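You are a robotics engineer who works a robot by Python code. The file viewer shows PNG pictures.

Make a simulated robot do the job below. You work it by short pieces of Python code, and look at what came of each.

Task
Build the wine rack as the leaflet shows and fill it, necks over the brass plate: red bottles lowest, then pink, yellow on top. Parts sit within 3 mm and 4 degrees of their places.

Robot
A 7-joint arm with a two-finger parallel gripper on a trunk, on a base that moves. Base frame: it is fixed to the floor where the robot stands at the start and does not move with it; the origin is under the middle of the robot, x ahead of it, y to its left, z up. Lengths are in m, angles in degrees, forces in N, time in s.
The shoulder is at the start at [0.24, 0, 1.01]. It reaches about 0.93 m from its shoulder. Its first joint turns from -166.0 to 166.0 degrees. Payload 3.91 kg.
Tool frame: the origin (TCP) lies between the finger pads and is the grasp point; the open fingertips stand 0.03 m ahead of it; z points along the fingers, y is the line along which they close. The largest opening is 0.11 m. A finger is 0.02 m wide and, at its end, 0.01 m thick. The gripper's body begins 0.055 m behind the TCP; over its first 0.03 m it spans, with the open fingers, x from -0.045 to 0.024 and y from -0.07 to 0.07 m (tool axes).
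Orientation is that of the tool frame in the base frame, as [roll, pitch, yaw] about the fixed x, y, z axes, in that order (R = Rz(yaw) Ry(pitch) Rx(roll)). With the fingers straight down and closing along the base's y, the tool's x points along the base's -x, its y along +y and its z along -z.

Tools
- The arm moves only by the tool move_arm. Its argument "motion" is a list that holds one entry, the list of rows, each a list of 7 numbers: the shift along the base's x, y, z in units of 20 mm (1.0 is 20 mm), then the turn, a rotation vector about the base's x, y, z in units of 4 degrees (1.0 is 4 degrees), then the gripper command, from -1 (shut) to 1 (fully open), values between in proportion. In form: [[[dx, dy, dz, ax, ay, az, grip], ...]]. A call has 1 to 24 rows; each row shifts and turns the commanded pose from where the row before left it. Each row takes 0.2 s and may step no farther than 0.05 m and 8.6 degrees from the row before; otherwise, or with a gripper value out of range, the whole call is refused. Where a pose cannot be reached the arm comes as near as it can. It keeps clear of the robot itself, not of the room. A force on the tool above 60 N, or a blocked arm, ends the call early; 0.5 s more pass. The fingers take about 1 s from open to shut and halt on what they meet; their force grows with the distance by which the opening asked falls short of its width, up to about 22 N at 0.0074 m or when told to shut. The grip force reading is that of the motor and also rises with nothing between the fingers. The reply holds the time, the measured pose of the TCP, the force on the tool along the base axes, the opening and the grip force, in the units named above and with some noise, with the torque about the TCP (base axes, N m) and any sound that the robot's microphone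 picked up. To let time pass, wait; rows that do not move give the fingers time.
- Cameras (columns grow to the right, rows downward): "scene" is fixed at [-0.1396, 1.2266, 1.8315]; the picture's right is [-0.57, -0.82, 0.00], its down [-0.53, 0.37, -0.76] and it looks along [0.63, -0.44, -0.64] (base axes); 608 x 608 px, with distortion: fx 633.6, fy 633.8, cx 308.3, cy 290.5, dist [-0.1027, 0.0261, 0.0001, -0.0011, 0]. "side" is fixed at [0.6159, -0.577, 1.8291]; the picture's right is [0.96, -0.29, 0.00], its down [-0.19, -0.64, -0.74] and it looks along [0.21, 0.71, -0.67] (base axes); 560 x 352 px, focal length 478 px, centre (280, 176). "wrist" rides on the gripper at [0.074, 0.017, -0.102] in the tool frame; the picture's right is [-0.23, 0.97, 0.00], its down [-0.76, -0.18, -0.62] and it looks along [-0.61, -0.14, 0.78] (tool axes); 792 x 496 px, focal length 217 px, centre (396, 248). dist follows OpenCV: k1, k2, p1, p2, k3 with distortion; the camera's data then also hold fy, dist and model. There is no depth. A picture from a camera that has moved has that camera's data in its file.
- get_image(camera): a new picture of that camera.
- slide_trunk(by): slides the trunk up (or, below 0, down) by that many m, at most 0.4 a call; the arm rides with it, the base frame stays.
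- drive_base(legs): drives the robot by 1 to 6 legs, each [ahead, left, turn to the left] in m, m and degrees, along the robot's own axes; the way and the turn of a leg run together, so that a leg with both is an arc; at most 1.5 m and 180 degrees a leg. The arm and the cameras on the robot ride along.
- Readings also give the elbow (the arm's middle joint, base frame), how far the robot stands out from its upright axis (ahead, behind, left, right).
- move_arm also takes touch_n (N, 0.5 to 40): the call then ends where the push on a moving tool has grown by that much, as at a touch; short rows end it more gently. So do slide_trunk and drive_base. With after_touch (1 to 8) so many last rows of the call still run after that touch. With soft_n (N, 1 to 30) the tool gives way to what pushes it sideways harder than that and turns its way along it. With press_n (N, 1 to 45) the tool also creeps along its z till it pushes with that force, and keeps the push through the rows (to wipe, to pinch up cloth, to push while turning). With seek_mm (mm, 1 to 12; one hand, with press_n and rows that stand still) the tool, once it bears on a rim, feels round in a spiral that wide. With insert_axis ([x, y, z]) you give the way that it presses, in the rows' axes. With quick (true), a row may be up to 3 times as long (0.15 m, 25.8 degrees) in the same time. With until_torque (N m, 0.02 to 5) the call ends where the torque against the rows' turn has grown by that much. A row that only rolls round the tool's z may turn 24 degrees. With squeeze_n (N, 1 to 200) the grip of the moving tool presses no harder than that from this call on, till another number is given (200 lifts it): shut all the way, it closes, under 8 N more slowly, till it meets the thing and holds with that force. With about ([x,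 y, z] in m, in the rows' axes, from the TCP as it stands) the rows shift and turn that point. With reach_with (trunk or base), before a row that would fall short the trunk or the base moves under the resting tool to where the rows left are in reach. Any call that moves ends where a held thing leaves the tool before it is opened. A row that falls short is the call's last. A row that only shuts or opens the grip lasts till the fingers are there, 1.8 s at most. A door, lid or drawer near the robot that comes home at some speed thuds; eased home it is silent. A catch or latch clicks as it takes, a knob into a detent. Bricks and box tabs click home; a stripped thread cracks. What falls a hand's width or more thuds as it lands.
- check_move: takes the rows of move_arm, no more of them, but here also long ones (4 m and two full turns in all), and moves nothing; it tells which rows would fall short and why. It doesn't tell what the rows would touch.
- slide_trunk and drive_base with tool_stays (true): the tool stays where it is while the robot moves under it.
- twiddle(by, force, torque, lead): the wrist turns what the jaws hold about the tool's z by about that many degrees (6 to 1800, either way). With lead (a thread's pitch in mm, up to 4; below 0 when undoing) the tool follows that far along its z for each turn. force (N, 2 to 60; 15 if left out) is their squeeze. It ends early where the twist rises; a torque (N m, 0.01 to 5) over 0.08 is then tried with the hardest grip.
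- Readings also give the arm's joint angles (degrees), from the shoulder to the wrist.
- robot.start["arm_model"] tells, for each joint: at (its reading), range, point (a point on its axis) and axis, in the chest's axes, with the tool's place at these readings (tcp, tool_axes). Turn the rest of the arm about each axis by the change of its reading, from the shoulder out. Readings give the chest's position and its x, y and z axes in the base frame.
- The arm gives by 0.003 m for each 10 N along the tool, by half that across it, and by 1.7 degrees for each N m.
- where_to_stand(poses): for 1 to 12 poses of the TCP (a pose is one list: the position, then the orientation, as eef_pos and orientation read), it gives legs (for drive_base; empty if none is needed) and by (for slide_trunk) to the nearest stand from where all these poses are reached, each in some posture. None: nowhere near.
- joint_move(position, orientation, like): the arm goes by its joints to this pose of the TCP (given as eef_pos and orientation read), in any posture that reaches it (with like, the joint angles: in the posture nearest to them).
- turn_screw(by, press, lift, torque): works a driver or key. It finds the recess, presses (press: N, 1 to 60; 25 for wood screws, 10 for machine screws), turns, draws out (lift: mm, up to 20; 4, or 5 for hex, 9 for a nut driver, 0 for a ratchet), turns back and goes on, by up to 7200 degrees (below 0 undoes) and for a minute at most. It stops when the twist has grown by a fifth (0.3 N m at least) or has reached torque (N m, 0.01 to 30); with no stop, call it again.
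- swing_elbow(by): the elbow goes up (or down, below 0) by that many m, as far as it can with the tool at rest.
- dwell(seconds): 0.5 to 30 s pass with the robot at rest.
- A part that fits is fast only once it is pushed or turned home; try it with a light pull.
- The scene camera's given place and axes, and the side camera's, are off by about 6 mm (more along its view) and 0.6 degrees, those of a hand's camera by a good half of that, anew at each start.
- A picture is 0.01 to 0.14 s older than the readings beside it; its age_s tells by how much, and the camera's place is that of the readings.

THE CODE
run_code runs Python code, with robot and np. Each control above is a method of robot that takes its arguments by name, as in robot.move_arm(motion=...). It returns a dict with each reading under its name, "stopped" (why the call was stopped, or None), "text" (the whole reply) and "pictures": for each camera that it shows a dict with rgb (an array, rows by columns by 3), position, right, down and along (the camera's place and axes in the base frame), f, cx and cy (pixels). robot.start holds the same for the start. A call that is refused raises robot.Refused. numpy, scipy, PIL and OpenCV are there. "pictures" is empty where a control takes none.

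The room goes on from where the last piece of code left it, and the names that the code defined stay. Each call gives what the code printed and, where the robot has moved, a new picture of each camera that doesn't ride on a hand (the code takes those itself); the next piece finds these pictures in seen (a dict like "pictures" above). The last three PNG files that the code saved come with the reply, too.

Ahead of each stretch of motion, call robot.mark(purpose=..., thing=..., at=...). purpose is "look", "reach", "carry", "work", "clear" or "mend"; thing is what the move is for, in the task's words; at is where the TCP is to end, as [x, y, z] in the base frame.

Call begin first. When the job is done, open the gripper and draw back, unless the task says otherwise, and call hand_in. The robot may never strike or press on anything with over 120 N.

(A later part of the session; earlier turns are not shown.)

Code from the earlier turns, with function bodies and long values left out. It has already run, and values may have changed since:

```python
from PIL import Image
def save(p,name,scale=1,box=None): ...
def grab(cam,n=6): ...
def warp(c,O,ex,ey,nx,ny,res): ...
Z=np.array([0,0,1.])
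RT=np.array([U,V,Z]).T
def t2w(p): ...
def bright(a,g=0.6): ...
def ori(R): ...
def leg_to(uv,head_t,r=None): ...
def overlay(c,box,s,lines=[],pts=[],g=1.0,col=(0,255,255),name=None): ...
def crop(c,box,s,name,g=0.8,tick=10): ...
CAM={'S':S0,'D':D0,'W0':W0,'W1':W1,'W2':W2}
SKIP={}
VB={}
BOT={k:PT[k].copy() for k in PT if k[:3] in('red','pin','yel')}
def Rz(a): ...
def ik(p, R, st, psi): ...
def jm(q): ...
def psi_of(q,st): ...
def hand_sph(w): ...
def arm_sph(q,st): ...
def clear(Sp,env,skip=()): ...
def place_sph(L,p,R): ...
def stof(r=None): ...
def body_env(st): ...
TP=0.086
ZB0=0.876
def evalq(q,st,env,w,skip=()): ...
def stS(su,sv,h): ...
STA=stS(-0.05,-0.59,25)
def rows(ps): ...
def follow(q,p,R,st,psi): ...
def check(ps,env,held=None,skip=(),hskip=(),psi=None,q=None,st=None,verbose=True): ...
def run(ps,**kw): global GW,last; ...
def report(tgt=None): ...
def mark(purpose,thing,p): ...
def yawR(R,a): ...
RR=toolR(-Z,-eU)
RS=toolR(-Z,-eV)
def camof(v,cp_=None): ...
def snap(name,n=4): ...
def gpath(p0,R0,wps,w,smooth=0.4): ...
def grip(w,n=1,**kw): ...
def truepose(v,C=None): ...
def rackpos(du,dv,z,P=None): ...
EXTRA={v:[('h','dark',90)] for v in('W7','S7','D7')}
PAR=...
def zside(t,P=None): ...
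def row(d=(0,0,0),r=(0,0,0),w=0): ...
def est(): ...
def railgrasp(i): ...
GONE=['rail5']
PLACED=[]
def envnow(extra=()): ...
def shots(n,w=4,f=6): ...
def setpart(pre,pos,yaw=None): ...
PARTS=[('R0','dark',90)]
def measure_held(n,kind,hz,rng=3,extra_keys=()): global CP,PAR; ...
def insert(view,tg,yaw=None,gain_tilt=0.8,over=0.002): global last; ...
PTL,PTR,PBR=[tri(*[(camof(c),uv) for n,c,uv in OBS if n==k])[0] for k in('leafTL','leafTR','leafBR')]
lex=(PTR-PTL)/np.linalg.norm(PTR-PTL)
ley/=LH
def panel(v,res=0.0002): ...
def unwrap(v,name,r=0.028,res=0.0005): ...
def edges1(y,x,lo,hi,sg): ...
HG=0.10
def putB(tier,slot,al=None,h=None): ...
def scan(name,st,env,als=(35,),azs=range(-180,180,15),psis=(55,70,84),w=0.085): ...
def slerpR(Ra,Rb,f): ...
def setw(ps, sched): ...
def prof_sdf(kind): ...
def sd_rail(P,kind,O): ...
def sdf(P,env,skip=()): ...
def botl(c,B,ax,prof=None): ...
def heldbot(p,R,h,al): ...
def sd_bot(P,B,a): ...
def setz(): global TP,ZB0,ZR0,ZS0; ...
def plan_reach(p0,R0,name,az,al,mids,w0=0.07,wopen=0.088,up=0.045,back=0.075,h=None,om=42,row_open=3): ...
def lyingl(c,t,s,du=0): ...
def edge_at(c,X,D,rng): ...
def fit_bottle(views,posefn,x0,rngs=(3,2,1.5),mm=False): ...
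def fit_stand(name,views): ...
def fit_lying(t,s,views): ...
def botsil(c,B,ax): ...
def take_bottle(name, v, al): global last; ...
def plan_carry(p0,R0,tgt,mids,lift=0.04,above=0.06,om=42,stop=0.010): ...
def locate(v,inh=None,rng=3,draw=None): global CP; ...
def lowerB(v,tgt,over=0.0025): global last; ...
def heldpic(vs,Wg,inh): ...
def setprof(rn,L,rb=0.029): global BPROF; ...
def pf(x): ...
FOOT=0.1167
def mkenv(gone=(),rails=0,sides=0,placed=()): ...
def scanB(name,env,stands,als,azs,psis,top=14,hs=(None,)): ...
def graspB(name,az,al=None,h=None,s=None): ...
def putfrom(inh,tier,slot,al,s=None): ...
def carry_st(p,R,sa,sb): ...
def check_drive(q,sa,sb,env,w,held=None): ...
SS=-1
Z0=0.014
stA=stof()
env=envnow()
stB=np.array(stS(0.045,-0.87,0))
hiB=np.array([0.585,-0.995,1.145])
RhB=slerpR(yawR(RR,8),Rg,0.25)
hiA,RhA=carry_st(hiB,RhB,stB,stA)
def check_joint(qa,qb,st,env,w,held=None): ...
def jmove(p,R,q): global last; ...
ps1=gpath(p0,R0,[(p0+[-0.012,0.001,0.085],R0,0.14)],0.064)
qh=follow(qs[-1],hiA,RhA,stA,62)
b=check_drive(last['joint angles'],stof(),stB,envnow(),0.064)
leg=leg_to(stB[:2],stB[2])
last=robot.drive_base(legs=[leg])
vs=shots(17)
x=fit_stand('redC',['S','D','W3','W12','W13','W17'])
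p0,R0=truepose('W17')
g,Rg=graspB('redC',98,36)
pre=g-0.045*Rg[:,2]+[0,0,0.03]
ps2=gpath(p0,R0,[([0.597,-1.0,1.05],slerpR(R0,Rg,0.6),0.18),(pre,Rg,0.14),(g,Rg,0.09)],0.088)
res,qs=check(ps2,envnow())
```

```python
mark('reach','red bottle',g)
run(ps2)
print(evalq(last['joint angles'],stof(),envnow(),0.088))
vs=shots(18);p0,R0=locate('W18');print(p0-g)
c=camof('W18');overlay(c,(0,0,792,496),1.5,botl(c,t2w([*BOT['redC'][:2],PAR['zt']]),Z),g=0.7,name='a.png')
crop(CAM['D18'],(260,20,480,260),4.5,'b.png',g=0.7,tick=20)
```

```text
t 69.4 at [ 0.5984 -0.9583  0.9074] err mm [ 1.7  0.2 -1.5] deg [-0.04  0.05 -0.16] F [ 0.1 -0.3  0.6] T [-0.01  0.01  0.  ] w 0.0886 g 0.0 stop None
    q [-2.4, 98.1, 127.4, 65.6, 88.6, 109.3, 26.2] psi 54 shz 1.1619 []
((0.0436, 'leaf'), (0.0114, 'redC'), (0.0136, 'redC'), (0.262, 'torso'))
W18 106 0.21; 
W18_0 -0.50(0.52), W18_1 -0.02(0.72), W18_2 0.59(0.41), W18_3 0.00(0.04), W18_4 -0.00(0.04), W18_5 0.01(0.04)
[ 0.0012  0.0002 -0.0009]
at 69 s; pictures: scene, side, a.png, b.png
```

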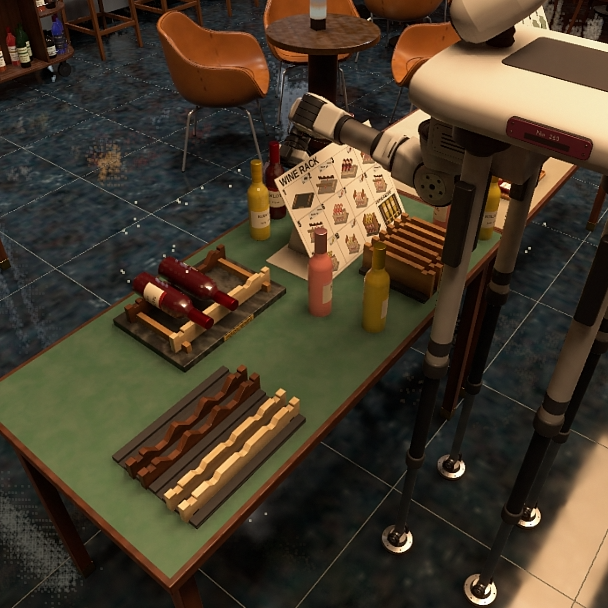

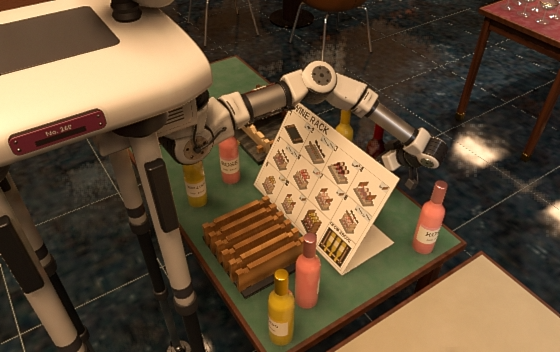

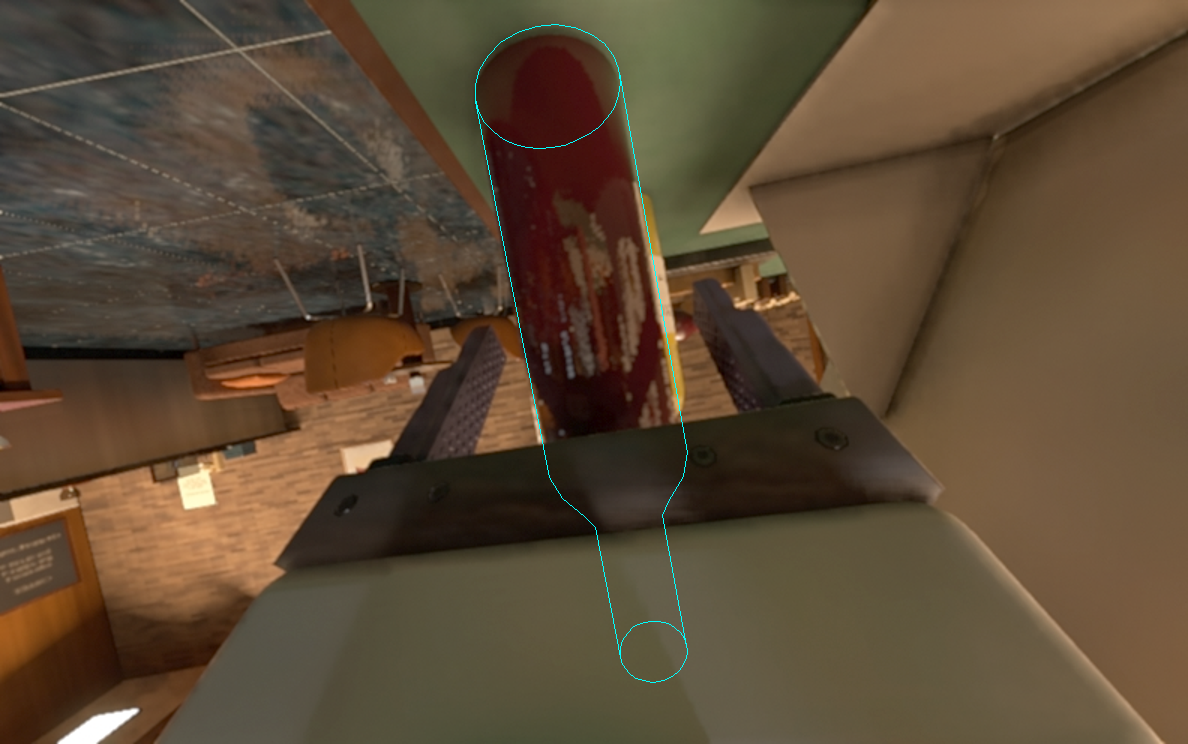

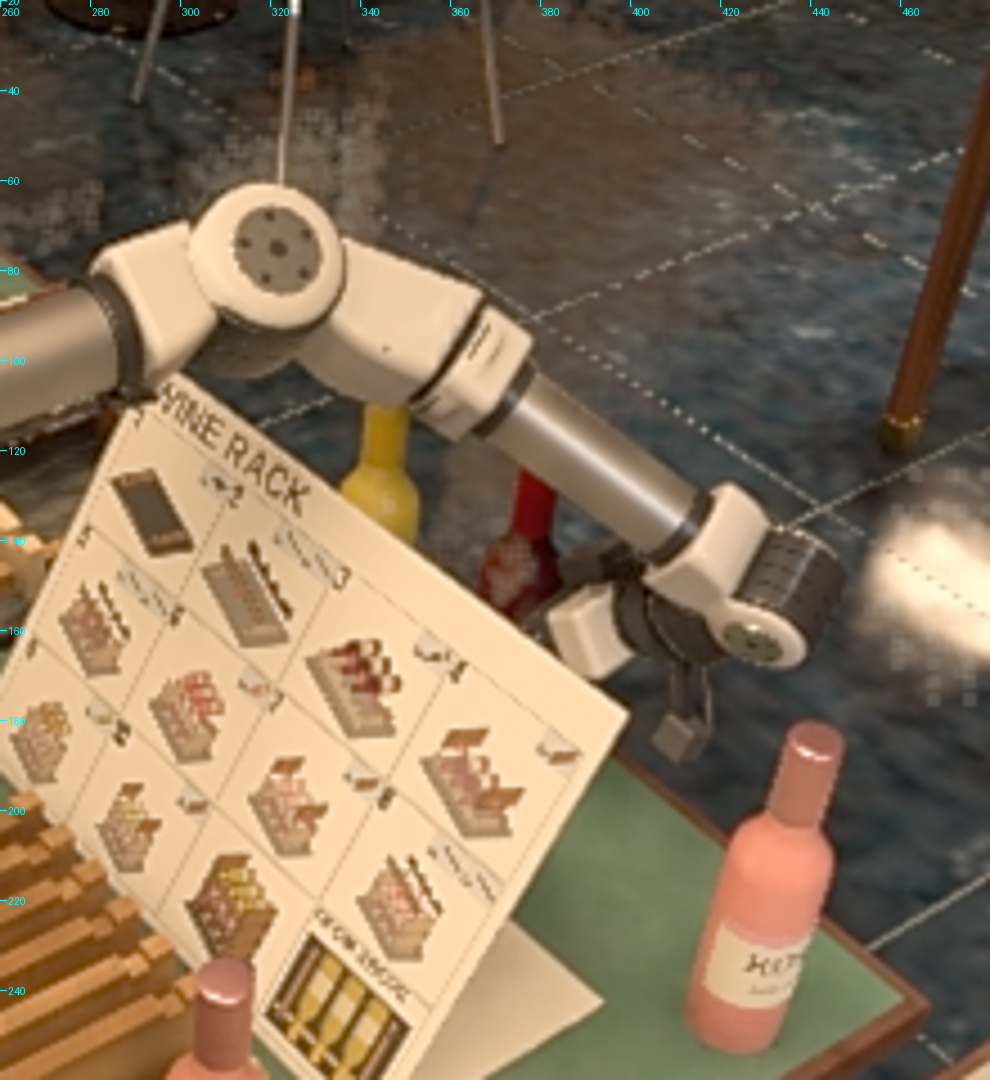

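```python
def held_sph(kind,h=None,al=None,s=None):
    s=s or SS
    if kind=='rail': return np.array([(x,0,z,0.0075) for x in np.linspace(-0.153,0.153,22) for z in(h-0.0075,h-0.036)])
    if kind=='side': return np.array([(x,0,z,0.0075) for x in np.linspace(-0.095,0.095,14) for z in(h-0.0075,h-0.037,h-0.068)])
    a=np.array([s*np.cos(np.radians(al)),0,-np.sin(np.radians(al))]);c=np.array([0,0,Z0])
    L=[np.r_[c+a*(t-h),0.029] for t in np.linspace(0.029,0.143,8)]+[np.r_[c+a*(t-h),0.0145] for t in np.linspace(0.17,0.222,5)]
    b=np.cross(a,[0,1,0]);L+=[np.r_[c+a*(0.008-h)+0.021*(np.cos(t)*b+np.sin(t)*np.array([0,1,0])),0.008] for t in np.arange(8)*np.pi/4]
    return np.array(L)
stB=stof();stA=np.array(STA);stA[3]=stB[3];env=envnow(['redC']);HB=held_sph('bot',HG,36)
b=np.array([*BOT['redC'][:2],PAR['zt']]);INH=(R0.T@(b-p0),R0.T@Z);TG=putfrom(INH,0,-1,36)
_,RtB=carry_st(*TG,stA,stB)
for f2,hi in((0.8,[0.58,-0.99,1.16]),(1.0,[0.57,-1.0,1.16]),(0.6,[0.58,-0.99,1.17])):
    Rh=slerpR(R0,RtB,f2);ps3=gpath(p0,R0,[(p0+[0,0,0.04],R0,0.12),([0.597,-0.975,1.07],slerpR(R0,RtB,0.3),0.2,42),(hi,Rh,0.2,42)],0.058)
    res,qs=check(ps3,env,held=HB,hskip=['table']);check_drive(qs[-1],stB,stA,env,0.058,HB)
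    pa,Ra=carry_st(np.array(hi),Rh,stB,stA);ps4=plan_carry(pa,Ra,TG,[],lift=0,above=0.07);ps4=setw(ps4,[(0,0.058)])
    check(ps4,env,held=HB,q=qs[-1],st=stA);print(pa)
```

```text
14 rows {'arm': (0.0436, 'leaf', 0.0), 'hand': (0.073, 'leafback', 3.0), 'fing': (0.0663, 'yelC', 0.5), 'self': (0.1529, 'torso', 14.0), 'joint': (4.4, 6.0, 2.0), 'held': (0.0548, 'yelC', 0.5), 'heldself': (0.06, '', 3.0), 'ok': True, 'step': np.float64(5.7)} end [-43. 118.  84. 101.  76.  76. -24.] psi 72
drive {'arm': (0.0816, 'yelA'), 'held': (0.0763, 'yelC')}
12 rows {'arm': (0.0781, 'pinkA', 12.0), 'hand': (0.033, 'B00', 12.0), 'fing': (0.0103, 'B00', 11.0), 'self': (0.1529, 'torso', 0.0), 'joint': (6.4, 2.0, 0.0), 'held': (0.0058, 'R0', 12.0), 'heldself': (0.114, '', 0.0), 'ok': True, 'step': np.float64(10.1)} end [-33.  95. 109. 121. 133.  59. -80.] psi 76
[ 0.4859 -0.4708  1.16  ]
16 rows {'arm': (0.0436, 'leaf', 0.0), 'hand': (0.0729, 'leafback', 3.0), 'fing': (0.0663, 'yelC', 0.5), 'self': (0.1339, 'torso', 16.0), 'joint': (4.3, 6.0, 2.0), 'held': (0.0548, 'yelC', 0.5), 'heldself': (0.06, '', 3.0), 'ok': True, 'step': np.float64(7.4)} end [-51. 114.  80. 113.  89.  62. -46.] psi 75
drive {'arm': (0.0816, 'yelA'), 'held': (0.0659, 'leaf')}
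12 rows {'arm': (0.0782, 'pinkA', 12.0), 'hand': (0.033, 'B00', 12.0), 'fing': (0.0103, 'B00', 11.0), 'self': (0.1339, 'torso', 0.0), 'joint': (10.0, 2.0, 0.0), 'held': (0.0058, 'R0', 12.0), 'heldself': (0.144, '', 0.0), 'ok': True, 'step': np.float64(6.0)} end [-32.  96. 110. 121. 133.  59. -81.] psi 75
[ 0.4811 -0.4841  1.16  ]
11 rows {'arm': (0.0436, 'leaf', 0.0), 'hand': (0.0729, 'leafback', 3.0), 'fing': (0.0663, 'yelC', 0.5), 'self': (0.1759, 'torso', 11.0), 'joint': (3.8, 2.0, 10.0), 'held': (0.0548, 'yelC', 0.5), 'heldself': (0.06, '', 3.0), 'ok': True, 'step': np.float64(5.2)} end [-33. 120.  89.  88.  71.  93.  -9.] psi 69
drive {'arm': (0.0816, 'yelA'), 'held': (0.0599, 'yelC')}
12 rows {'arm': (0.0783, 'pinkA', 12.0), 'hand': (0.033, 'B00', 12.0), 'fing': (0.0103, 'B00', 11.0), 'self': (0.1736, 'torso', 2.5), 'joint': (3.8, 2.0, 0.0), 'held': (0.0058, 'R0', 12.0), 'heldself': (0.083, '', 0.0), 'ok': True, 'step': np.float64(13.1)} end [-32.  97. 110. 121. 133.  58. -82.] psi 74
[ 0.4859 -0.4708  1.17  ]
at 69 s; pictures: none, as the robot has not moved
```

```python
GW=0.088
p0,R0,INH=take_bottle('redC','W18',36);print(INH);GONE.append('redC')
Wg=grab('wrist',2)
TG=putfrom(INH,0,-1,36);_,RtB=carry_st(*TG,stA,stB);hi=np.array([0.575,-0.99,1.16]);Rh=slerpR(R0,RtB,0.85)
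ps3=gpath(p0,R0,[(p0+[0,0,0.04],R0,0.12),([0.597,-0.975,1.07],slerpR(R0,RtB,0.3),0.2,42),(hi,Rh,0.2,42)],0.0)
res,qs=check(ps3,env,held=HB,hskip=['table']);print(robot.check_move(motion=[rows(ps3)])['text'])
mark('carry','red bottle',TG[0])
run(ps3)
W=grab('wrist',2);o=Image.new('RGB',(1584,496));o.paste(Image.fromarray(bright(Wg['rgb'],0.7)),(0,0));o.paste(Image.fromarray(bright(W['rgb'],0.7)),(792,0));o.save('a.png')
check_drive(last['joint angles'],stof(),stA,env,0.058,HB)
```

```text
t 70.7 at [ 0.5987 -0.9586  0.9077] F [-0.   0.2 -0.3] T [0.03 0.01 0.06] w 0.0573 g 21.9 stop None
    q [-2.4, 98.1, 127.4, 65.5, 88.6, 109.3, 26.2] psi 54 shz 1.1619 []
(array([ 0.0801, -0.    ,  0.0723]), array([-0.8087,  0.001 , -0.5883]))
15 rows {'arm': (0.0436, 'leaf', 0.0), 'hand': (0.073, 'leafback', 3.0), 'fing': (0.0652, 'yelC', 0.5), 'self': (0.1472, 'torso', 15.0), 'joint': (4.4, 6.0, 2.0), 'held': (0.0548, 'yelC', 0.5), 'heldself': (0.06, '', 3.0), 'ok': True, 'step': np.float64(5.9)} end [-46. 116.  81. 104.  79.  73. -29.] psi 74
every row is in reach
t 74.0 at [ 0.5754 -0.9909  1.1605] err mm [ 0.4 -0.9  0.5] deg [-0.2   0.58 -0.07] F [ 0.3  0.3 -7.1] T [ 0.04  0.08 -0.03] w 0.0573 g 21.7 stop None
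    q [-44.1, 109.3, 76.8, 103.7, 84.3, 80.3, -30.1] psi 82 shz 1.1623 []
drive {'arm': (0.0816, 'yelA'), 'held': (0.0807, 'yelC')}
at 74 s; pictures: scene, side, a.png
```

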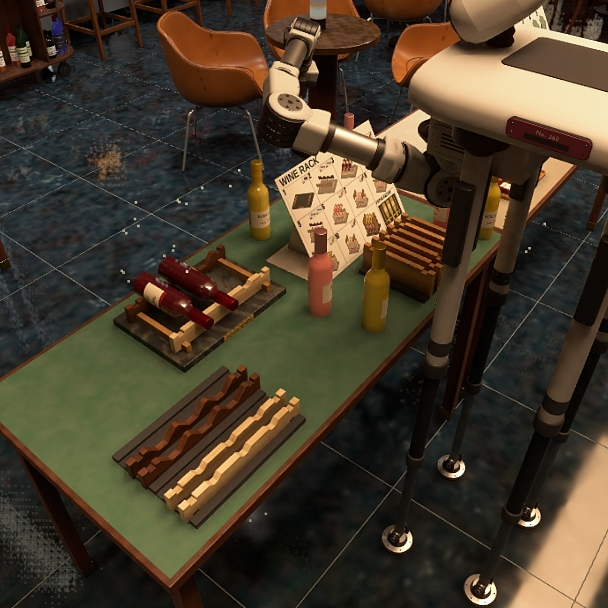

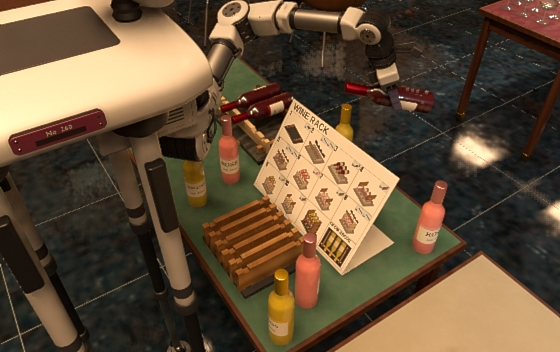

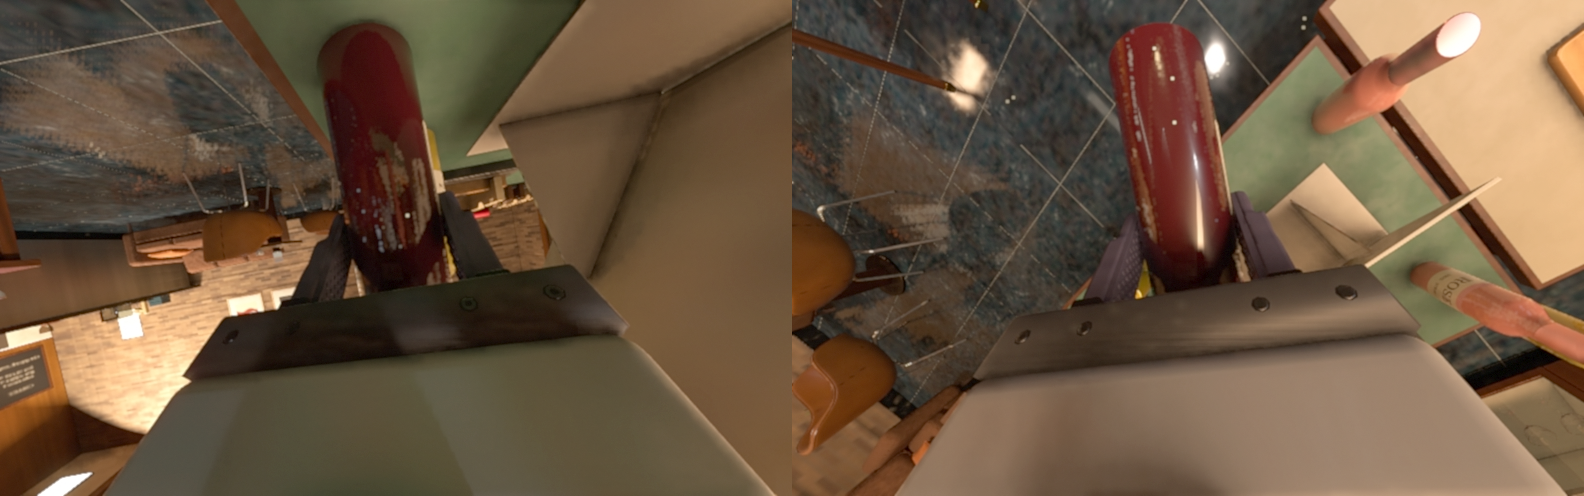

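```python
leg=leg_to(STA[:2],STA[2]);print(leg)
mark('carry','red bottle',TG[0])
last=robot.drive_base(legs=[leg]);report();print(stof())
p0,R0=est()
ps4=plan_carry(p0,R0,TG,[],lift=0,above=0.07)
res,_=check(setw(ps4,[(0,0.058)]),envnow(),held=HB);check(setw(ps4,[(0,0.058)]),envnow(),held=HB,psi=92)
assert res['arm'][0]>0.025 and res['held'][0]>0.004 and res['fing'][0]>0.002
run(ps4)
vs=shots(19);locate('W19',INH,draw='b.png');heldpic(vs,Wg,INH)
```

```text
[-0.03169252285320162, 0.19234298216054893, 25.00448275787896]
t 76.4 at [ 0.4816 -0.474   1.1621] F [-0.4  0.2 -6.4] T [-0.01  0.12 -0.01] w 0.0573 g 21.9 stop None
    q [-44.3, 109.4, 76.8, 104.0, 84.6, 80.1, -30.2] psi 82 shz 1.1613 []
[-0.2689 -0.6924 25.0678  1.1613]
12 rows {'arm': (0.0764, 'pinkA', 12.0), 'hand': (0.0335, 'B00', 12.0), 'fing': (0.0114, 'B00', 11.0), 'self': (0.1642, 'torso', 0.0), 'joint': (14.6, 2.0, 0.0), 'held': (0.0065, 'R0', 12.0), 'heldself': (0.111, '', 0.0), 'ok': True, 'step': np.float64(7.8)} end [-34.  89. 105. 121. 135.  64. -75.] psi 83
12 rows {'arm': (0.0755, 'pinkA', 12.0), 'hand': (0.0335, 'B00', 12.0), 'fing': (0.0114, 'B00', 11.0), 'self': (0.1642, 'torso', 0.0), 'joint': (14.6, 2.0, 0.0), 'held': (0.0065, 'R0', 12.0), 'heldself': (0.105, '', 1.5), 'ok': True, 'step': np.float64(7.2)} end [-36.  82. 101. 121. 137.  69. -69.] psi 92
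t 79.9 at [ 0.4717 -0.5943  0.8966] err mm [-1.4 -0.5  0.7] deg [0.17 0.02 0.1 ] F [-0.3  0.7 -5. ] T [-0.01  0.13  0.  ] w 0.0573 g 21.8 stop None
    q [-34.2, 88.8, 105.2, 121.3, 134.8, 64.7, -75.3] psi 83 shz 1.1612 []
W19 316 0.25; 
W19_0 0.19(0.15), W19_1 0.06(0.15), W19_2 -0.01(0.15), W19_3 -0.01(0.03), W19_4 -0.01(0.04), W19_5 0.00(0.02)
at 80 s; pictures: scene, side, b.png, a.png
```

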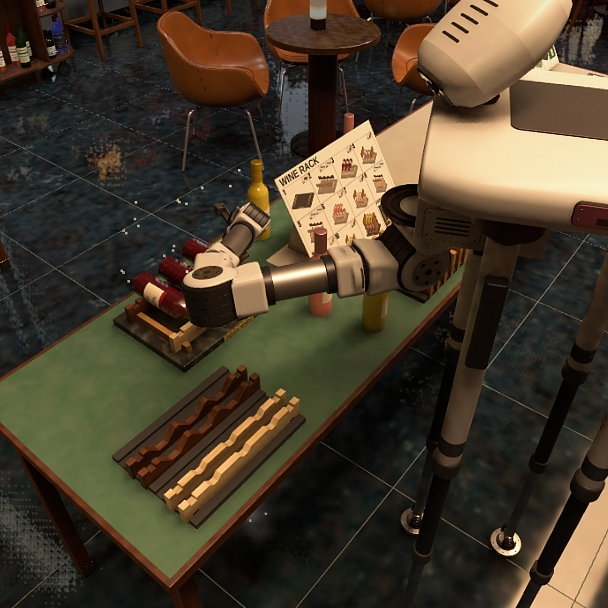

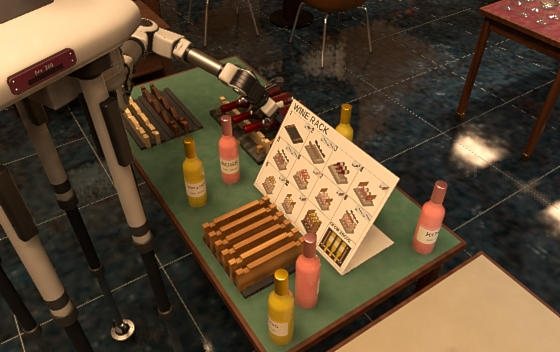

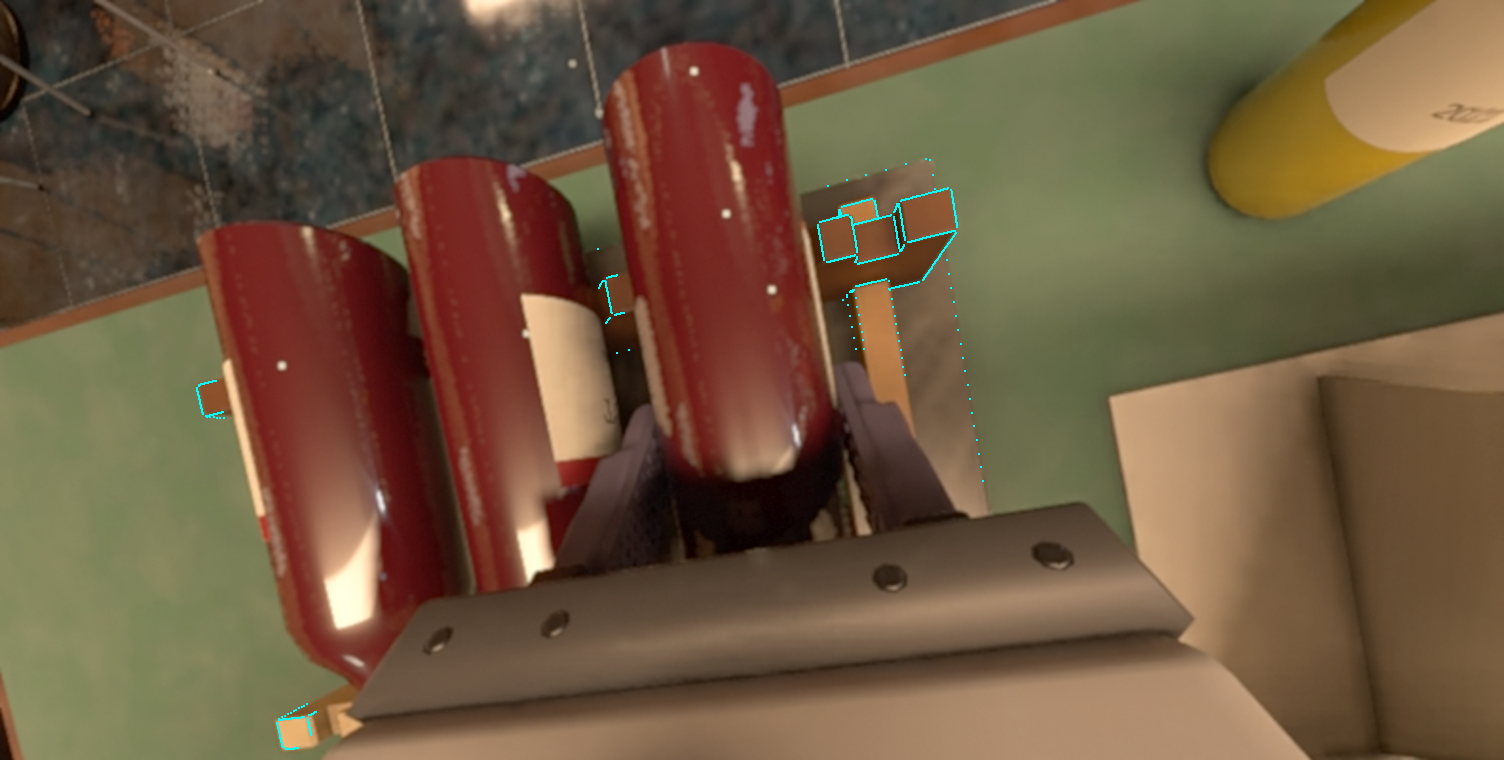

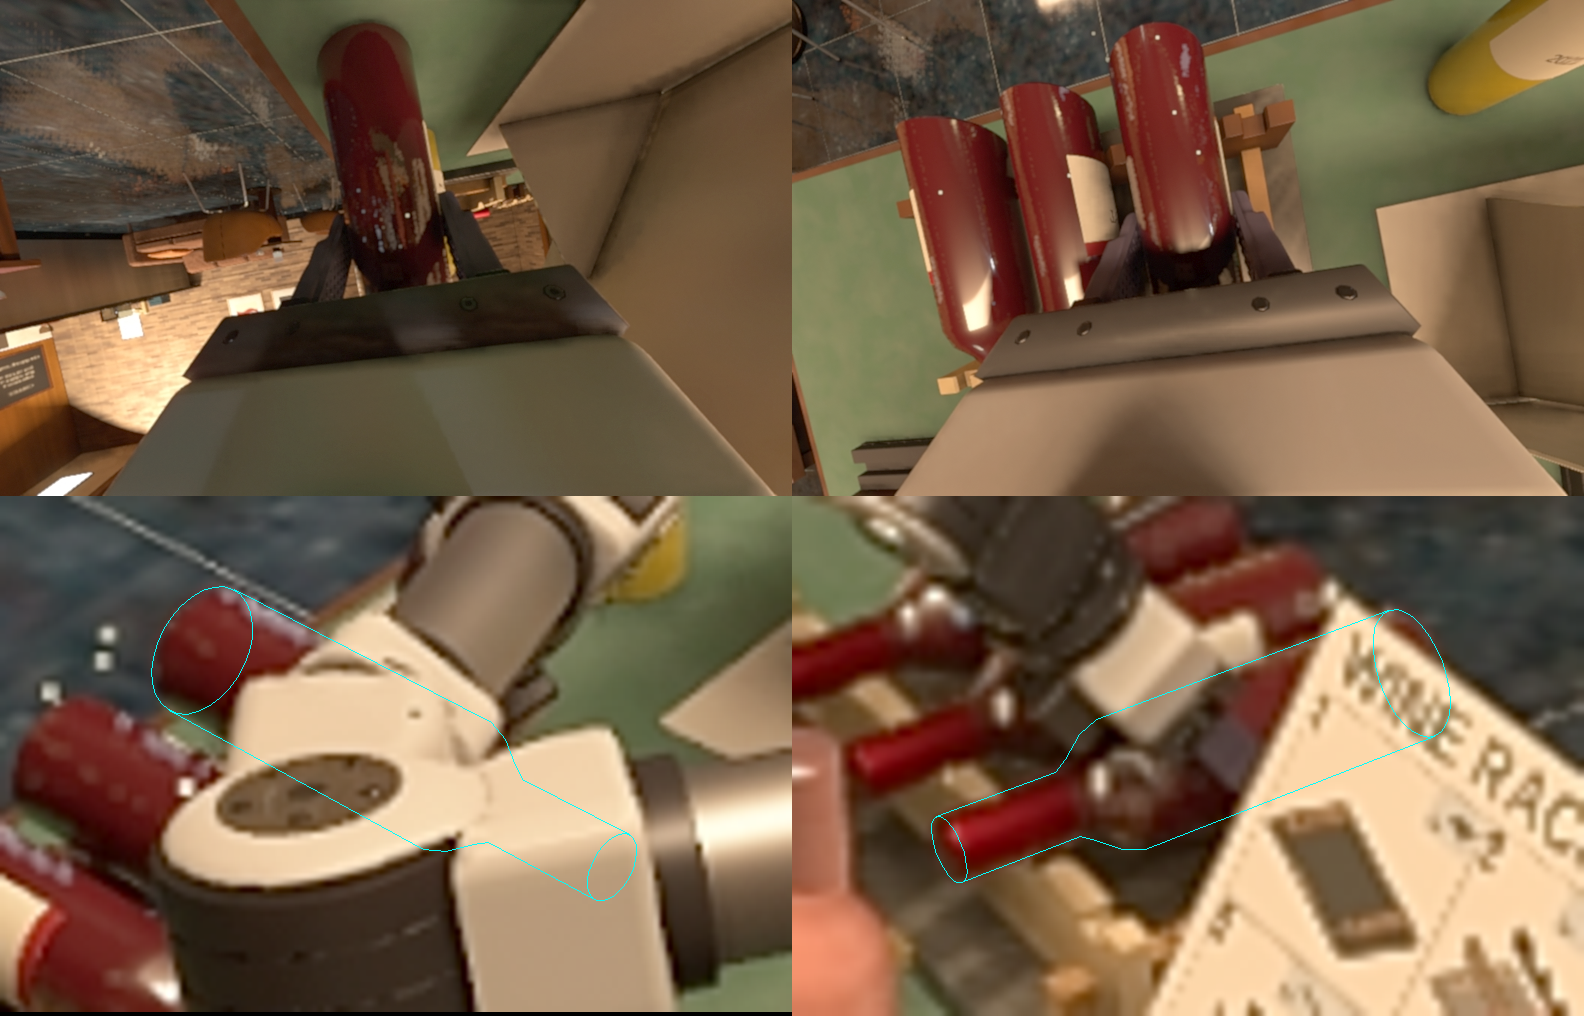

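```python
lowerB('W19',TG);PLACED.append((0,-1))
def sidegrasp(i):
    return np.array([PAR['su'],PAR['sv'],PAR['ztS']+0.007])+Rz(np.radians(PAR['syaw']))@[0,-i*PAR['sp'],0],yawR(RS,PAR['syaw'])
HZS=PAR['ztS']+0.007-PAR['zm'];HSD=held_sph('side',HZS)
p0,R0=est();env=envnow();g,Rg=sidegrasp(0)
psA=gpath(p0,R0,[(p0+[-0.008,-0.0005,0.055],R0,0.12),([0.36,-0.64,1.085],slerpR(R0,Rg,0.6),0.22),([0.22,-0.80,1.085],Rg,0.22),(g+[0.01,0,0.09],Rg,0.22),(g+[0,0,0.04],Rg,0.14),(g,Rg,0.08)],0.064)
psA=setw(psA,[(4,0.023)])
for psi in(None,80,88): res,qs=check(psA,env,skip=['B0-1','side0'],psi=psi)
seat=rackpos(0,0.135,zside(0)+HZS);Rk=yawR(RS,PAR['ryaw']);pre=seat+[0,0,0.021]
psB=gpath(g,Rg,[(g+[0,0,0.07],Rg,0.14),([0.17,-0.87,1.11],Rg,0.22),([0.25,-0.75,1.155],Rk,0.22),([0.36,-0.56,1.13],Rk,0.22),(pre+[-0.01,-0.01,0.08],Rk,0.22),(pre+[0,0,0.025],Rk,0.14),(pre,Rk,0.07)],0.014)
for psi in(None,88): check(psB,envnow(['side0']),held=HSD,hskip=['table','trayS'],q=qs[-1],psi=psi)
```

```text
shift [  1.1841   0.495  -10.736 ] turn [-0.1543 -0.0082 -0.0982]
t 81.5 at [ 0.4739 -0.5944  0.8874] err mm [ 0.7 -0.6  1.5] deg [ 0.14 -0.06  0.09] F [-0.6 -0.3 -5.3] T [-0.02  0.08  0.01] w 0.0573 g 22.1 stop stopped in row 5: the force on the tool changed by as much as was asked; the commanded pose now lies on the row's line, as far along as the tool got
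    q [-34.0, 87.8, 106.1, 120.6, 136.1, 64.2, -75.3] psi 84 shz 1.1612 []
22 rows {'arm': (0.0738, 'pinkA', 0.0), 'hand': (0.0104, 'B0-1', 0.0), 'fing': (0.0065, 'B00', 0.0), 'self': (0.1467, 'torso', 14.0), 'joint': (11.6, 2.0, 14.5), 'ok': True, 'step': np.float64(10.6)} end [  21.  102.  108.  130.   92.   68. -124.] psi 71
22 rows {'arm': (0.0645, 'pinkA', 22.0), 'hand': (0.0104, 'B0-1', 0.0), 'fing': (0.0065, 'B00', 0.0), 'self': (0.1467, 'torso', 14.0), 'joint': (15.4, 4.0, 14.0), 'ok': True, 'step': np.float64(10.8)} end [  19.   94.  104.  130.   96.   77. -124.] psi 80
22 rows {'arm': (0.0351, 'pinkA', 22.0), 'hand': (0.0104, 'B0-1', 0.0), 'fing': (0.0065, 'B00', 0.0), 'self': (0.1467, 'torso', 14.0), 'joint': (15.4, 4.0, 14.0), 'ok': True, 'step': np.float64(10.4)} end [  18.   87.  100.  130.   99.   84. -123.] psi 88
26 rows {'arm': (0.0351, 'pinkA', 0.0), 'hand': (0.06, 'side1', 0.0), 'fing': (0.0099, 'side1', 0.0), 'self': (0.132, 'torso', 6.5), 'joint': (3.2, 6.0, 12.5), 'held': (0.0076, 'R0', 26.0), 'heldself': (0.143, '', 0.0), 'ok': True, 'step': np.float64(7.9)} end [-42.  82.  81.  91.  98.  99. -22.] psi 102
26 rows {'arm': (0.0351, 'pinkA', 0.0), 'hand': (0.06, 'side1', 0.0), 'fing': (0.0099, 'side1', 0.0), 'self': (0.132, 'torso', 6.5), 'joint': (13.4, 6.0, 11.0), 'held': (0.0076, 'R0', 26.0), 'heldself': (0.143, '', 0.0), 'ok': True, 'step': np.float64(7.5)} end [-43.  91.  91.  91.  89.  89. -23.] psi 88
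at 81 s; pictures: scene, side
```

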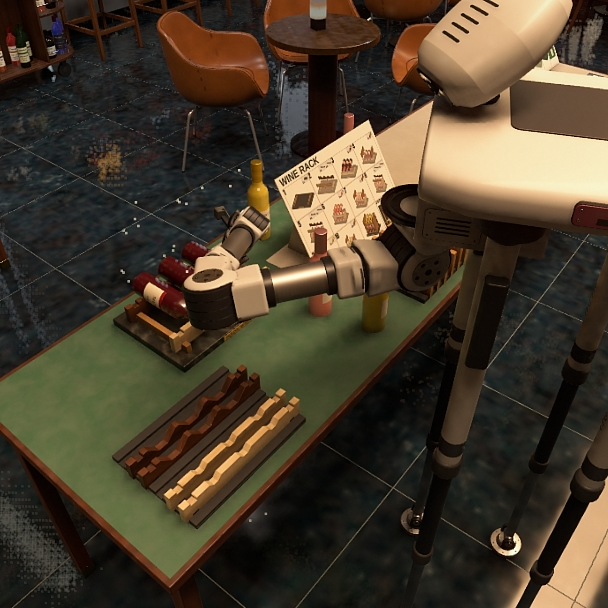

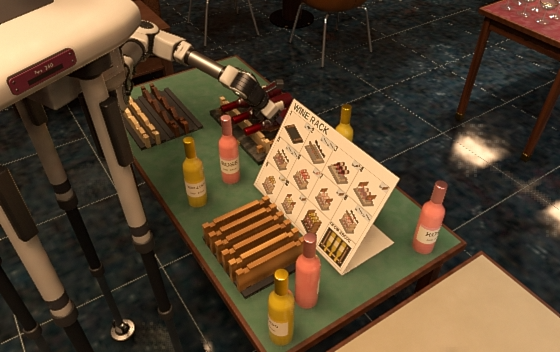

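```python
mark('clear','red bottle',p0+[0,0,0.05])
last=robot.move_arm(motion=[[row([0,0,-0.0015],w=0)]+grip(0.064,1)]);report()
p0,R0=est()
psA=gpath(p0,R0,[(p0+[-0.008,-0.0005,0.055],R0,0.12),([0.36,-0.64,1.085],slerpR(R0,Rg,0.6),0.22),([0.22,-0.80,1.085],Rg,0.22),(g+[0,0,0.075],Rg,0.2)],0.064)
psA=setw(psA,[(5,0.023)])
for psi in(None,95): res,qs=check(psA,env,skip=['B0-1','side0'],psi=psi)
mark('reach','side board',g)
run(psA)
vs=shots(20,w=8);locate('W20',draw='a.png')
for s in(-1,0,1): fit_lying(0,s,vs[1:])
save(warp(camof('W20'),PTL+lex*0.305+ley*0.21,lex,ley,int(0.115/0.0001),int(0.09/0.0001),0.0001),'b.png')
```

```text
t 83.0 at [ 0.4732 -0.5925  0.8839] F [ 0.4  0.1 -0.5] T [-0.   -0.01 -0.01] w 0.0647 g 0.0 stop None
    q [-34.1, 87.5, 106.4, 120.4, 136.5, 64.0, -75.2] psi 84 shz 1.1613 []
18 rows {'arm': (0.0744, 'pinkA', 0.0), 'hand': (0.0076, 'B0-1', 0.0), 'fing': (0.0045, 'B00', 0.0), 'self': (0.1446, 'torso', 14.5), 'joint': (11.8, 2.0, 14.0), 'ok': True, 'step': np.float64(10.6)} end [  18.  107.   97.  131.   81.   74. -121.] psi 72
18 rows {'arm': (0.061, 'pinkA', 18.0), 'hand': (0.0076, 'B0-1', 0.0), 'fing': (0.0045, 'B00', 0.0), 'self': (0.1446, 'torso', 14.5), 'joint': (11.7, 6.0, 11.5), 'ok': True, 'step': np.float64(10.0)} end [  17.   86.   87.  131.   91.   95. -123.] psi 95
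t 87.2 at [ 0.1438 -0.8974  0.962 ] err mm [-1.   0.5 -0.6] deg [ 0.08 -0.31  0.01] F [-1.  -0.4  0.2] T [0.02 0.03 0.01] w 0.0232 g 0.0 stop None
    q [17.9, 103.6, 95.0, 130.7, 82.9, 77.7, -122.3] psi 76 shz 1.1604 []
W20 1460 0.15; 
W20_0 0.67(0.10), W20_1 0.10(0.05), W20_2 0.49(0.06), W20_3 0.08(0.01), W20_4 0.04(0.03), W20_5 0.09(0.01)
lying 0 -1 du, foot dv dz, top dv dz (mm) [-1.3 -1.5 -1.7  2.2  3.6] sd [1.6 1.5 1.7 1.7 2. ] [('S20', 84), ('D20', 15)]
lying 0 0 du, foot dv dz, top dv dz (mm) [-0.9  0.9  1.9  0.1  1.2] sd [0.6 0.4 0.5 0.6 0.8] [('S20', 95), ('D20', 23)]
lying 0 1 du, foot dv dz, top dv dz (mm) [ 6.4  0.9  0.5 -5.6 -6.8] sd [2.  1.  1.3 2.1 2.9] [('S20', 85), ('D20', 17)]
at 87 s; pictures: scene, side, a.png, b.png
```

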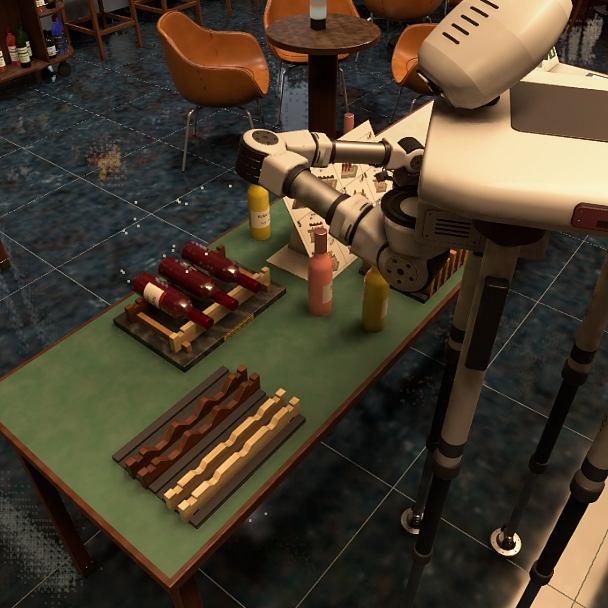

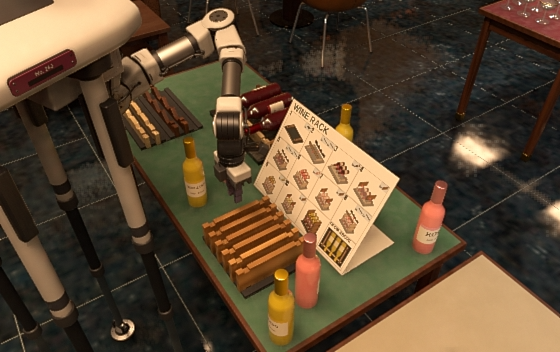

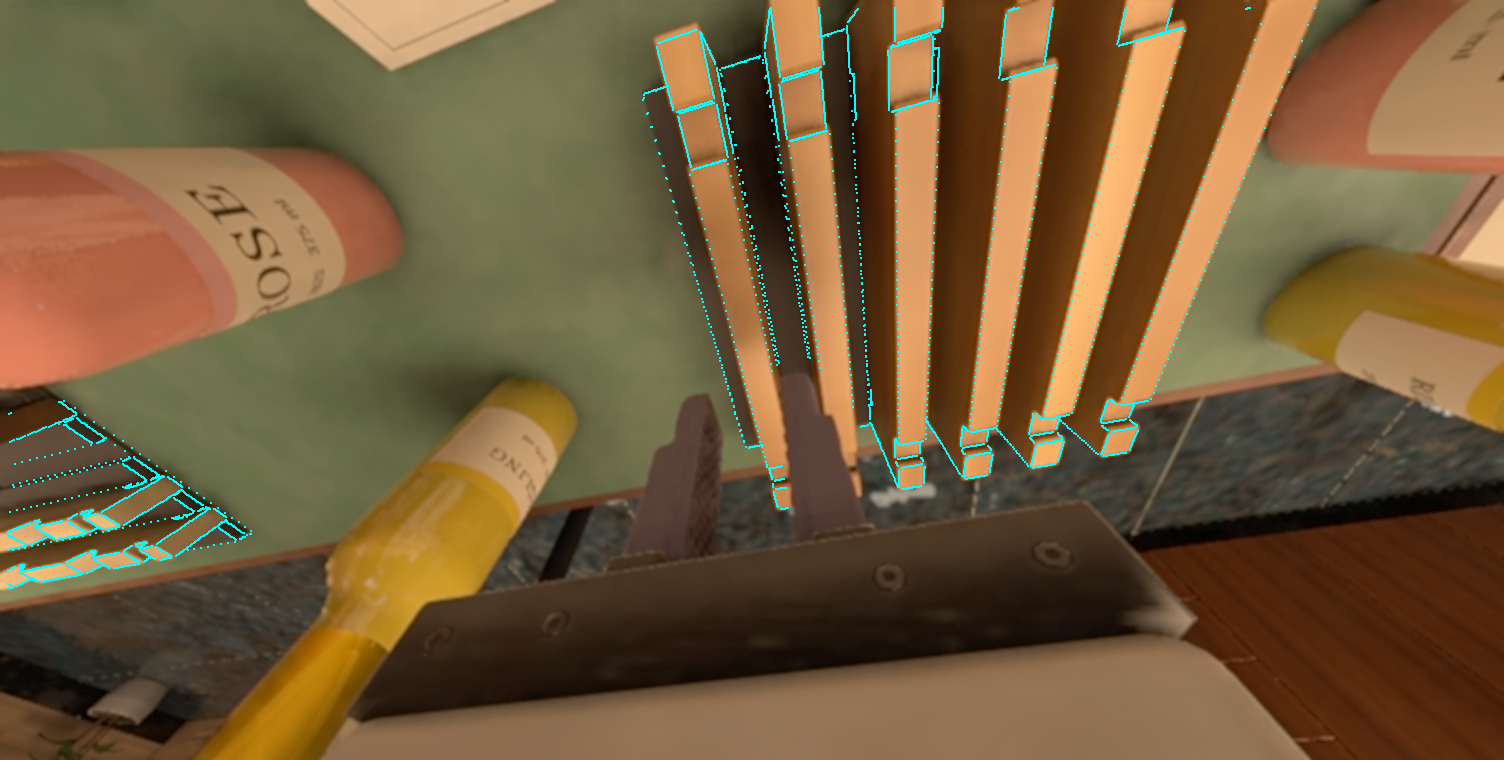

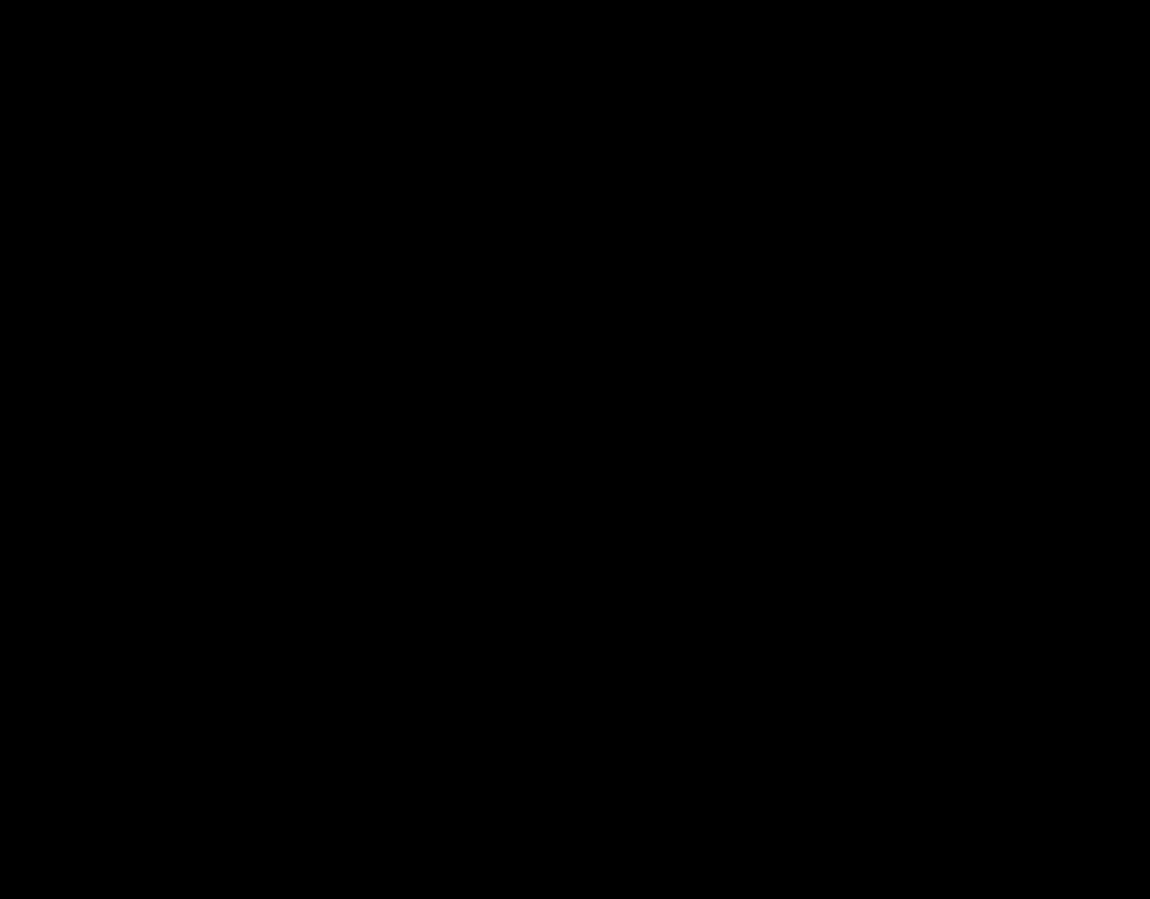

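```python
def fit_lying(t,s,views):
    def pf(x):
        B=rackpos(FOOT+x[0],0.08*s+x[1]*.03,ZB0+0.0007+TP*t+x[2]*.03);T_=rackpos(FOOT+x[0]-0.2335,0.08*s+x[3]*.03,ZB0+0.0007+TP*t+x[4]*.03);a=T_-B;return t2w(B),RT@a/np.linalg.norm(a)
    x,sd,n=fit_bottle(views,pf,np.zeros(5));k=np.array([1,.03,.03,.03,.03]);print('lying',t,s,'du, foot dv dz, top dv dz (mm)',(x*k*1000).round(1),'sd',(sd*k*1000).round(1),n);return x
for s in(-1,0,1): fit_lying(0,s,['S20','D20'])
p0,R0=truepose('W20')
psA=gpath(p0,R0,[(g+[0,0,0.035],Rg,0.12),(g,Rg,0.08)],0.023);check(psA,env,skip=['side0'])
mark('reach','side board',g)
run(psA)
snap('W21');SKIP['W21']=tuple(GONE);EXTRA['W21']=list(PARTS);VB['W21']=VB['W20'];p0,R0=locate('W21');print(p0-g)
```

```text
lying 0 -1 du, foot dv dz, top dv dz (mm) [ 0.9  0.2 -0.1 -0.1  0.1] sd [0.4 0.3 0.3 0.2 0.3] [('S20', 89), ('D20', 17)]
lying 0 0 du, foot dv dz, top dv dz (mm) [-0.7  0.8  1.1 -0.1  0.2] sd [0.4 0.4 0.4 0.3 0.3] [('S20', 95), ('D20', 23)]
lying 0 1 du, foot dv dz, top dv dz (mm) [ 0.8 -1.6 -3.5 -0.2  0. ] sd [0.4 0.4 0.5 0.3 0.3] [('S20', 87), ('D20', 16)]
6 rows {'arm': (0.0805, 'pinkA', 6.0), 'hand': (0.06, 'side0', 6.0), 'fing': (0.0068, 'side1', 6.0), 'self': (0.1575, 'legs', 0.5), 'joint': (16.1, 4.0, 0.5), 'ok': True, 'step': np.float64(2.9)} end [  20.   98.  106.  130.   94.   73. -124.] psi 76
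t 88.6 at [ 0.1448 -0.8963  0.8879] err mm [0.  1.6 0.3] deg [-0.21  0.18 -0.01] F [0.3 0.5 0.2] T [ 0.    0.01 -0.02] w 0.0232 g 0.1 stop None
    q [20.0, 98.2, 105.6, 129.6, 93.6, 72.5, -124.1] psi 76 shz 1.1604 []
W21 1011 0.20; 
W21_0 0.11(0.05), W21_1 -0.94(0.03), W21_2 -0.10(0.04), W21_3 0.03(0.01), W21_4 -0.01(0.02), W21_5 0.06(0.01)
[0.0002 0.0006 0.0002]
at 89 s; pictures: scene, side
```

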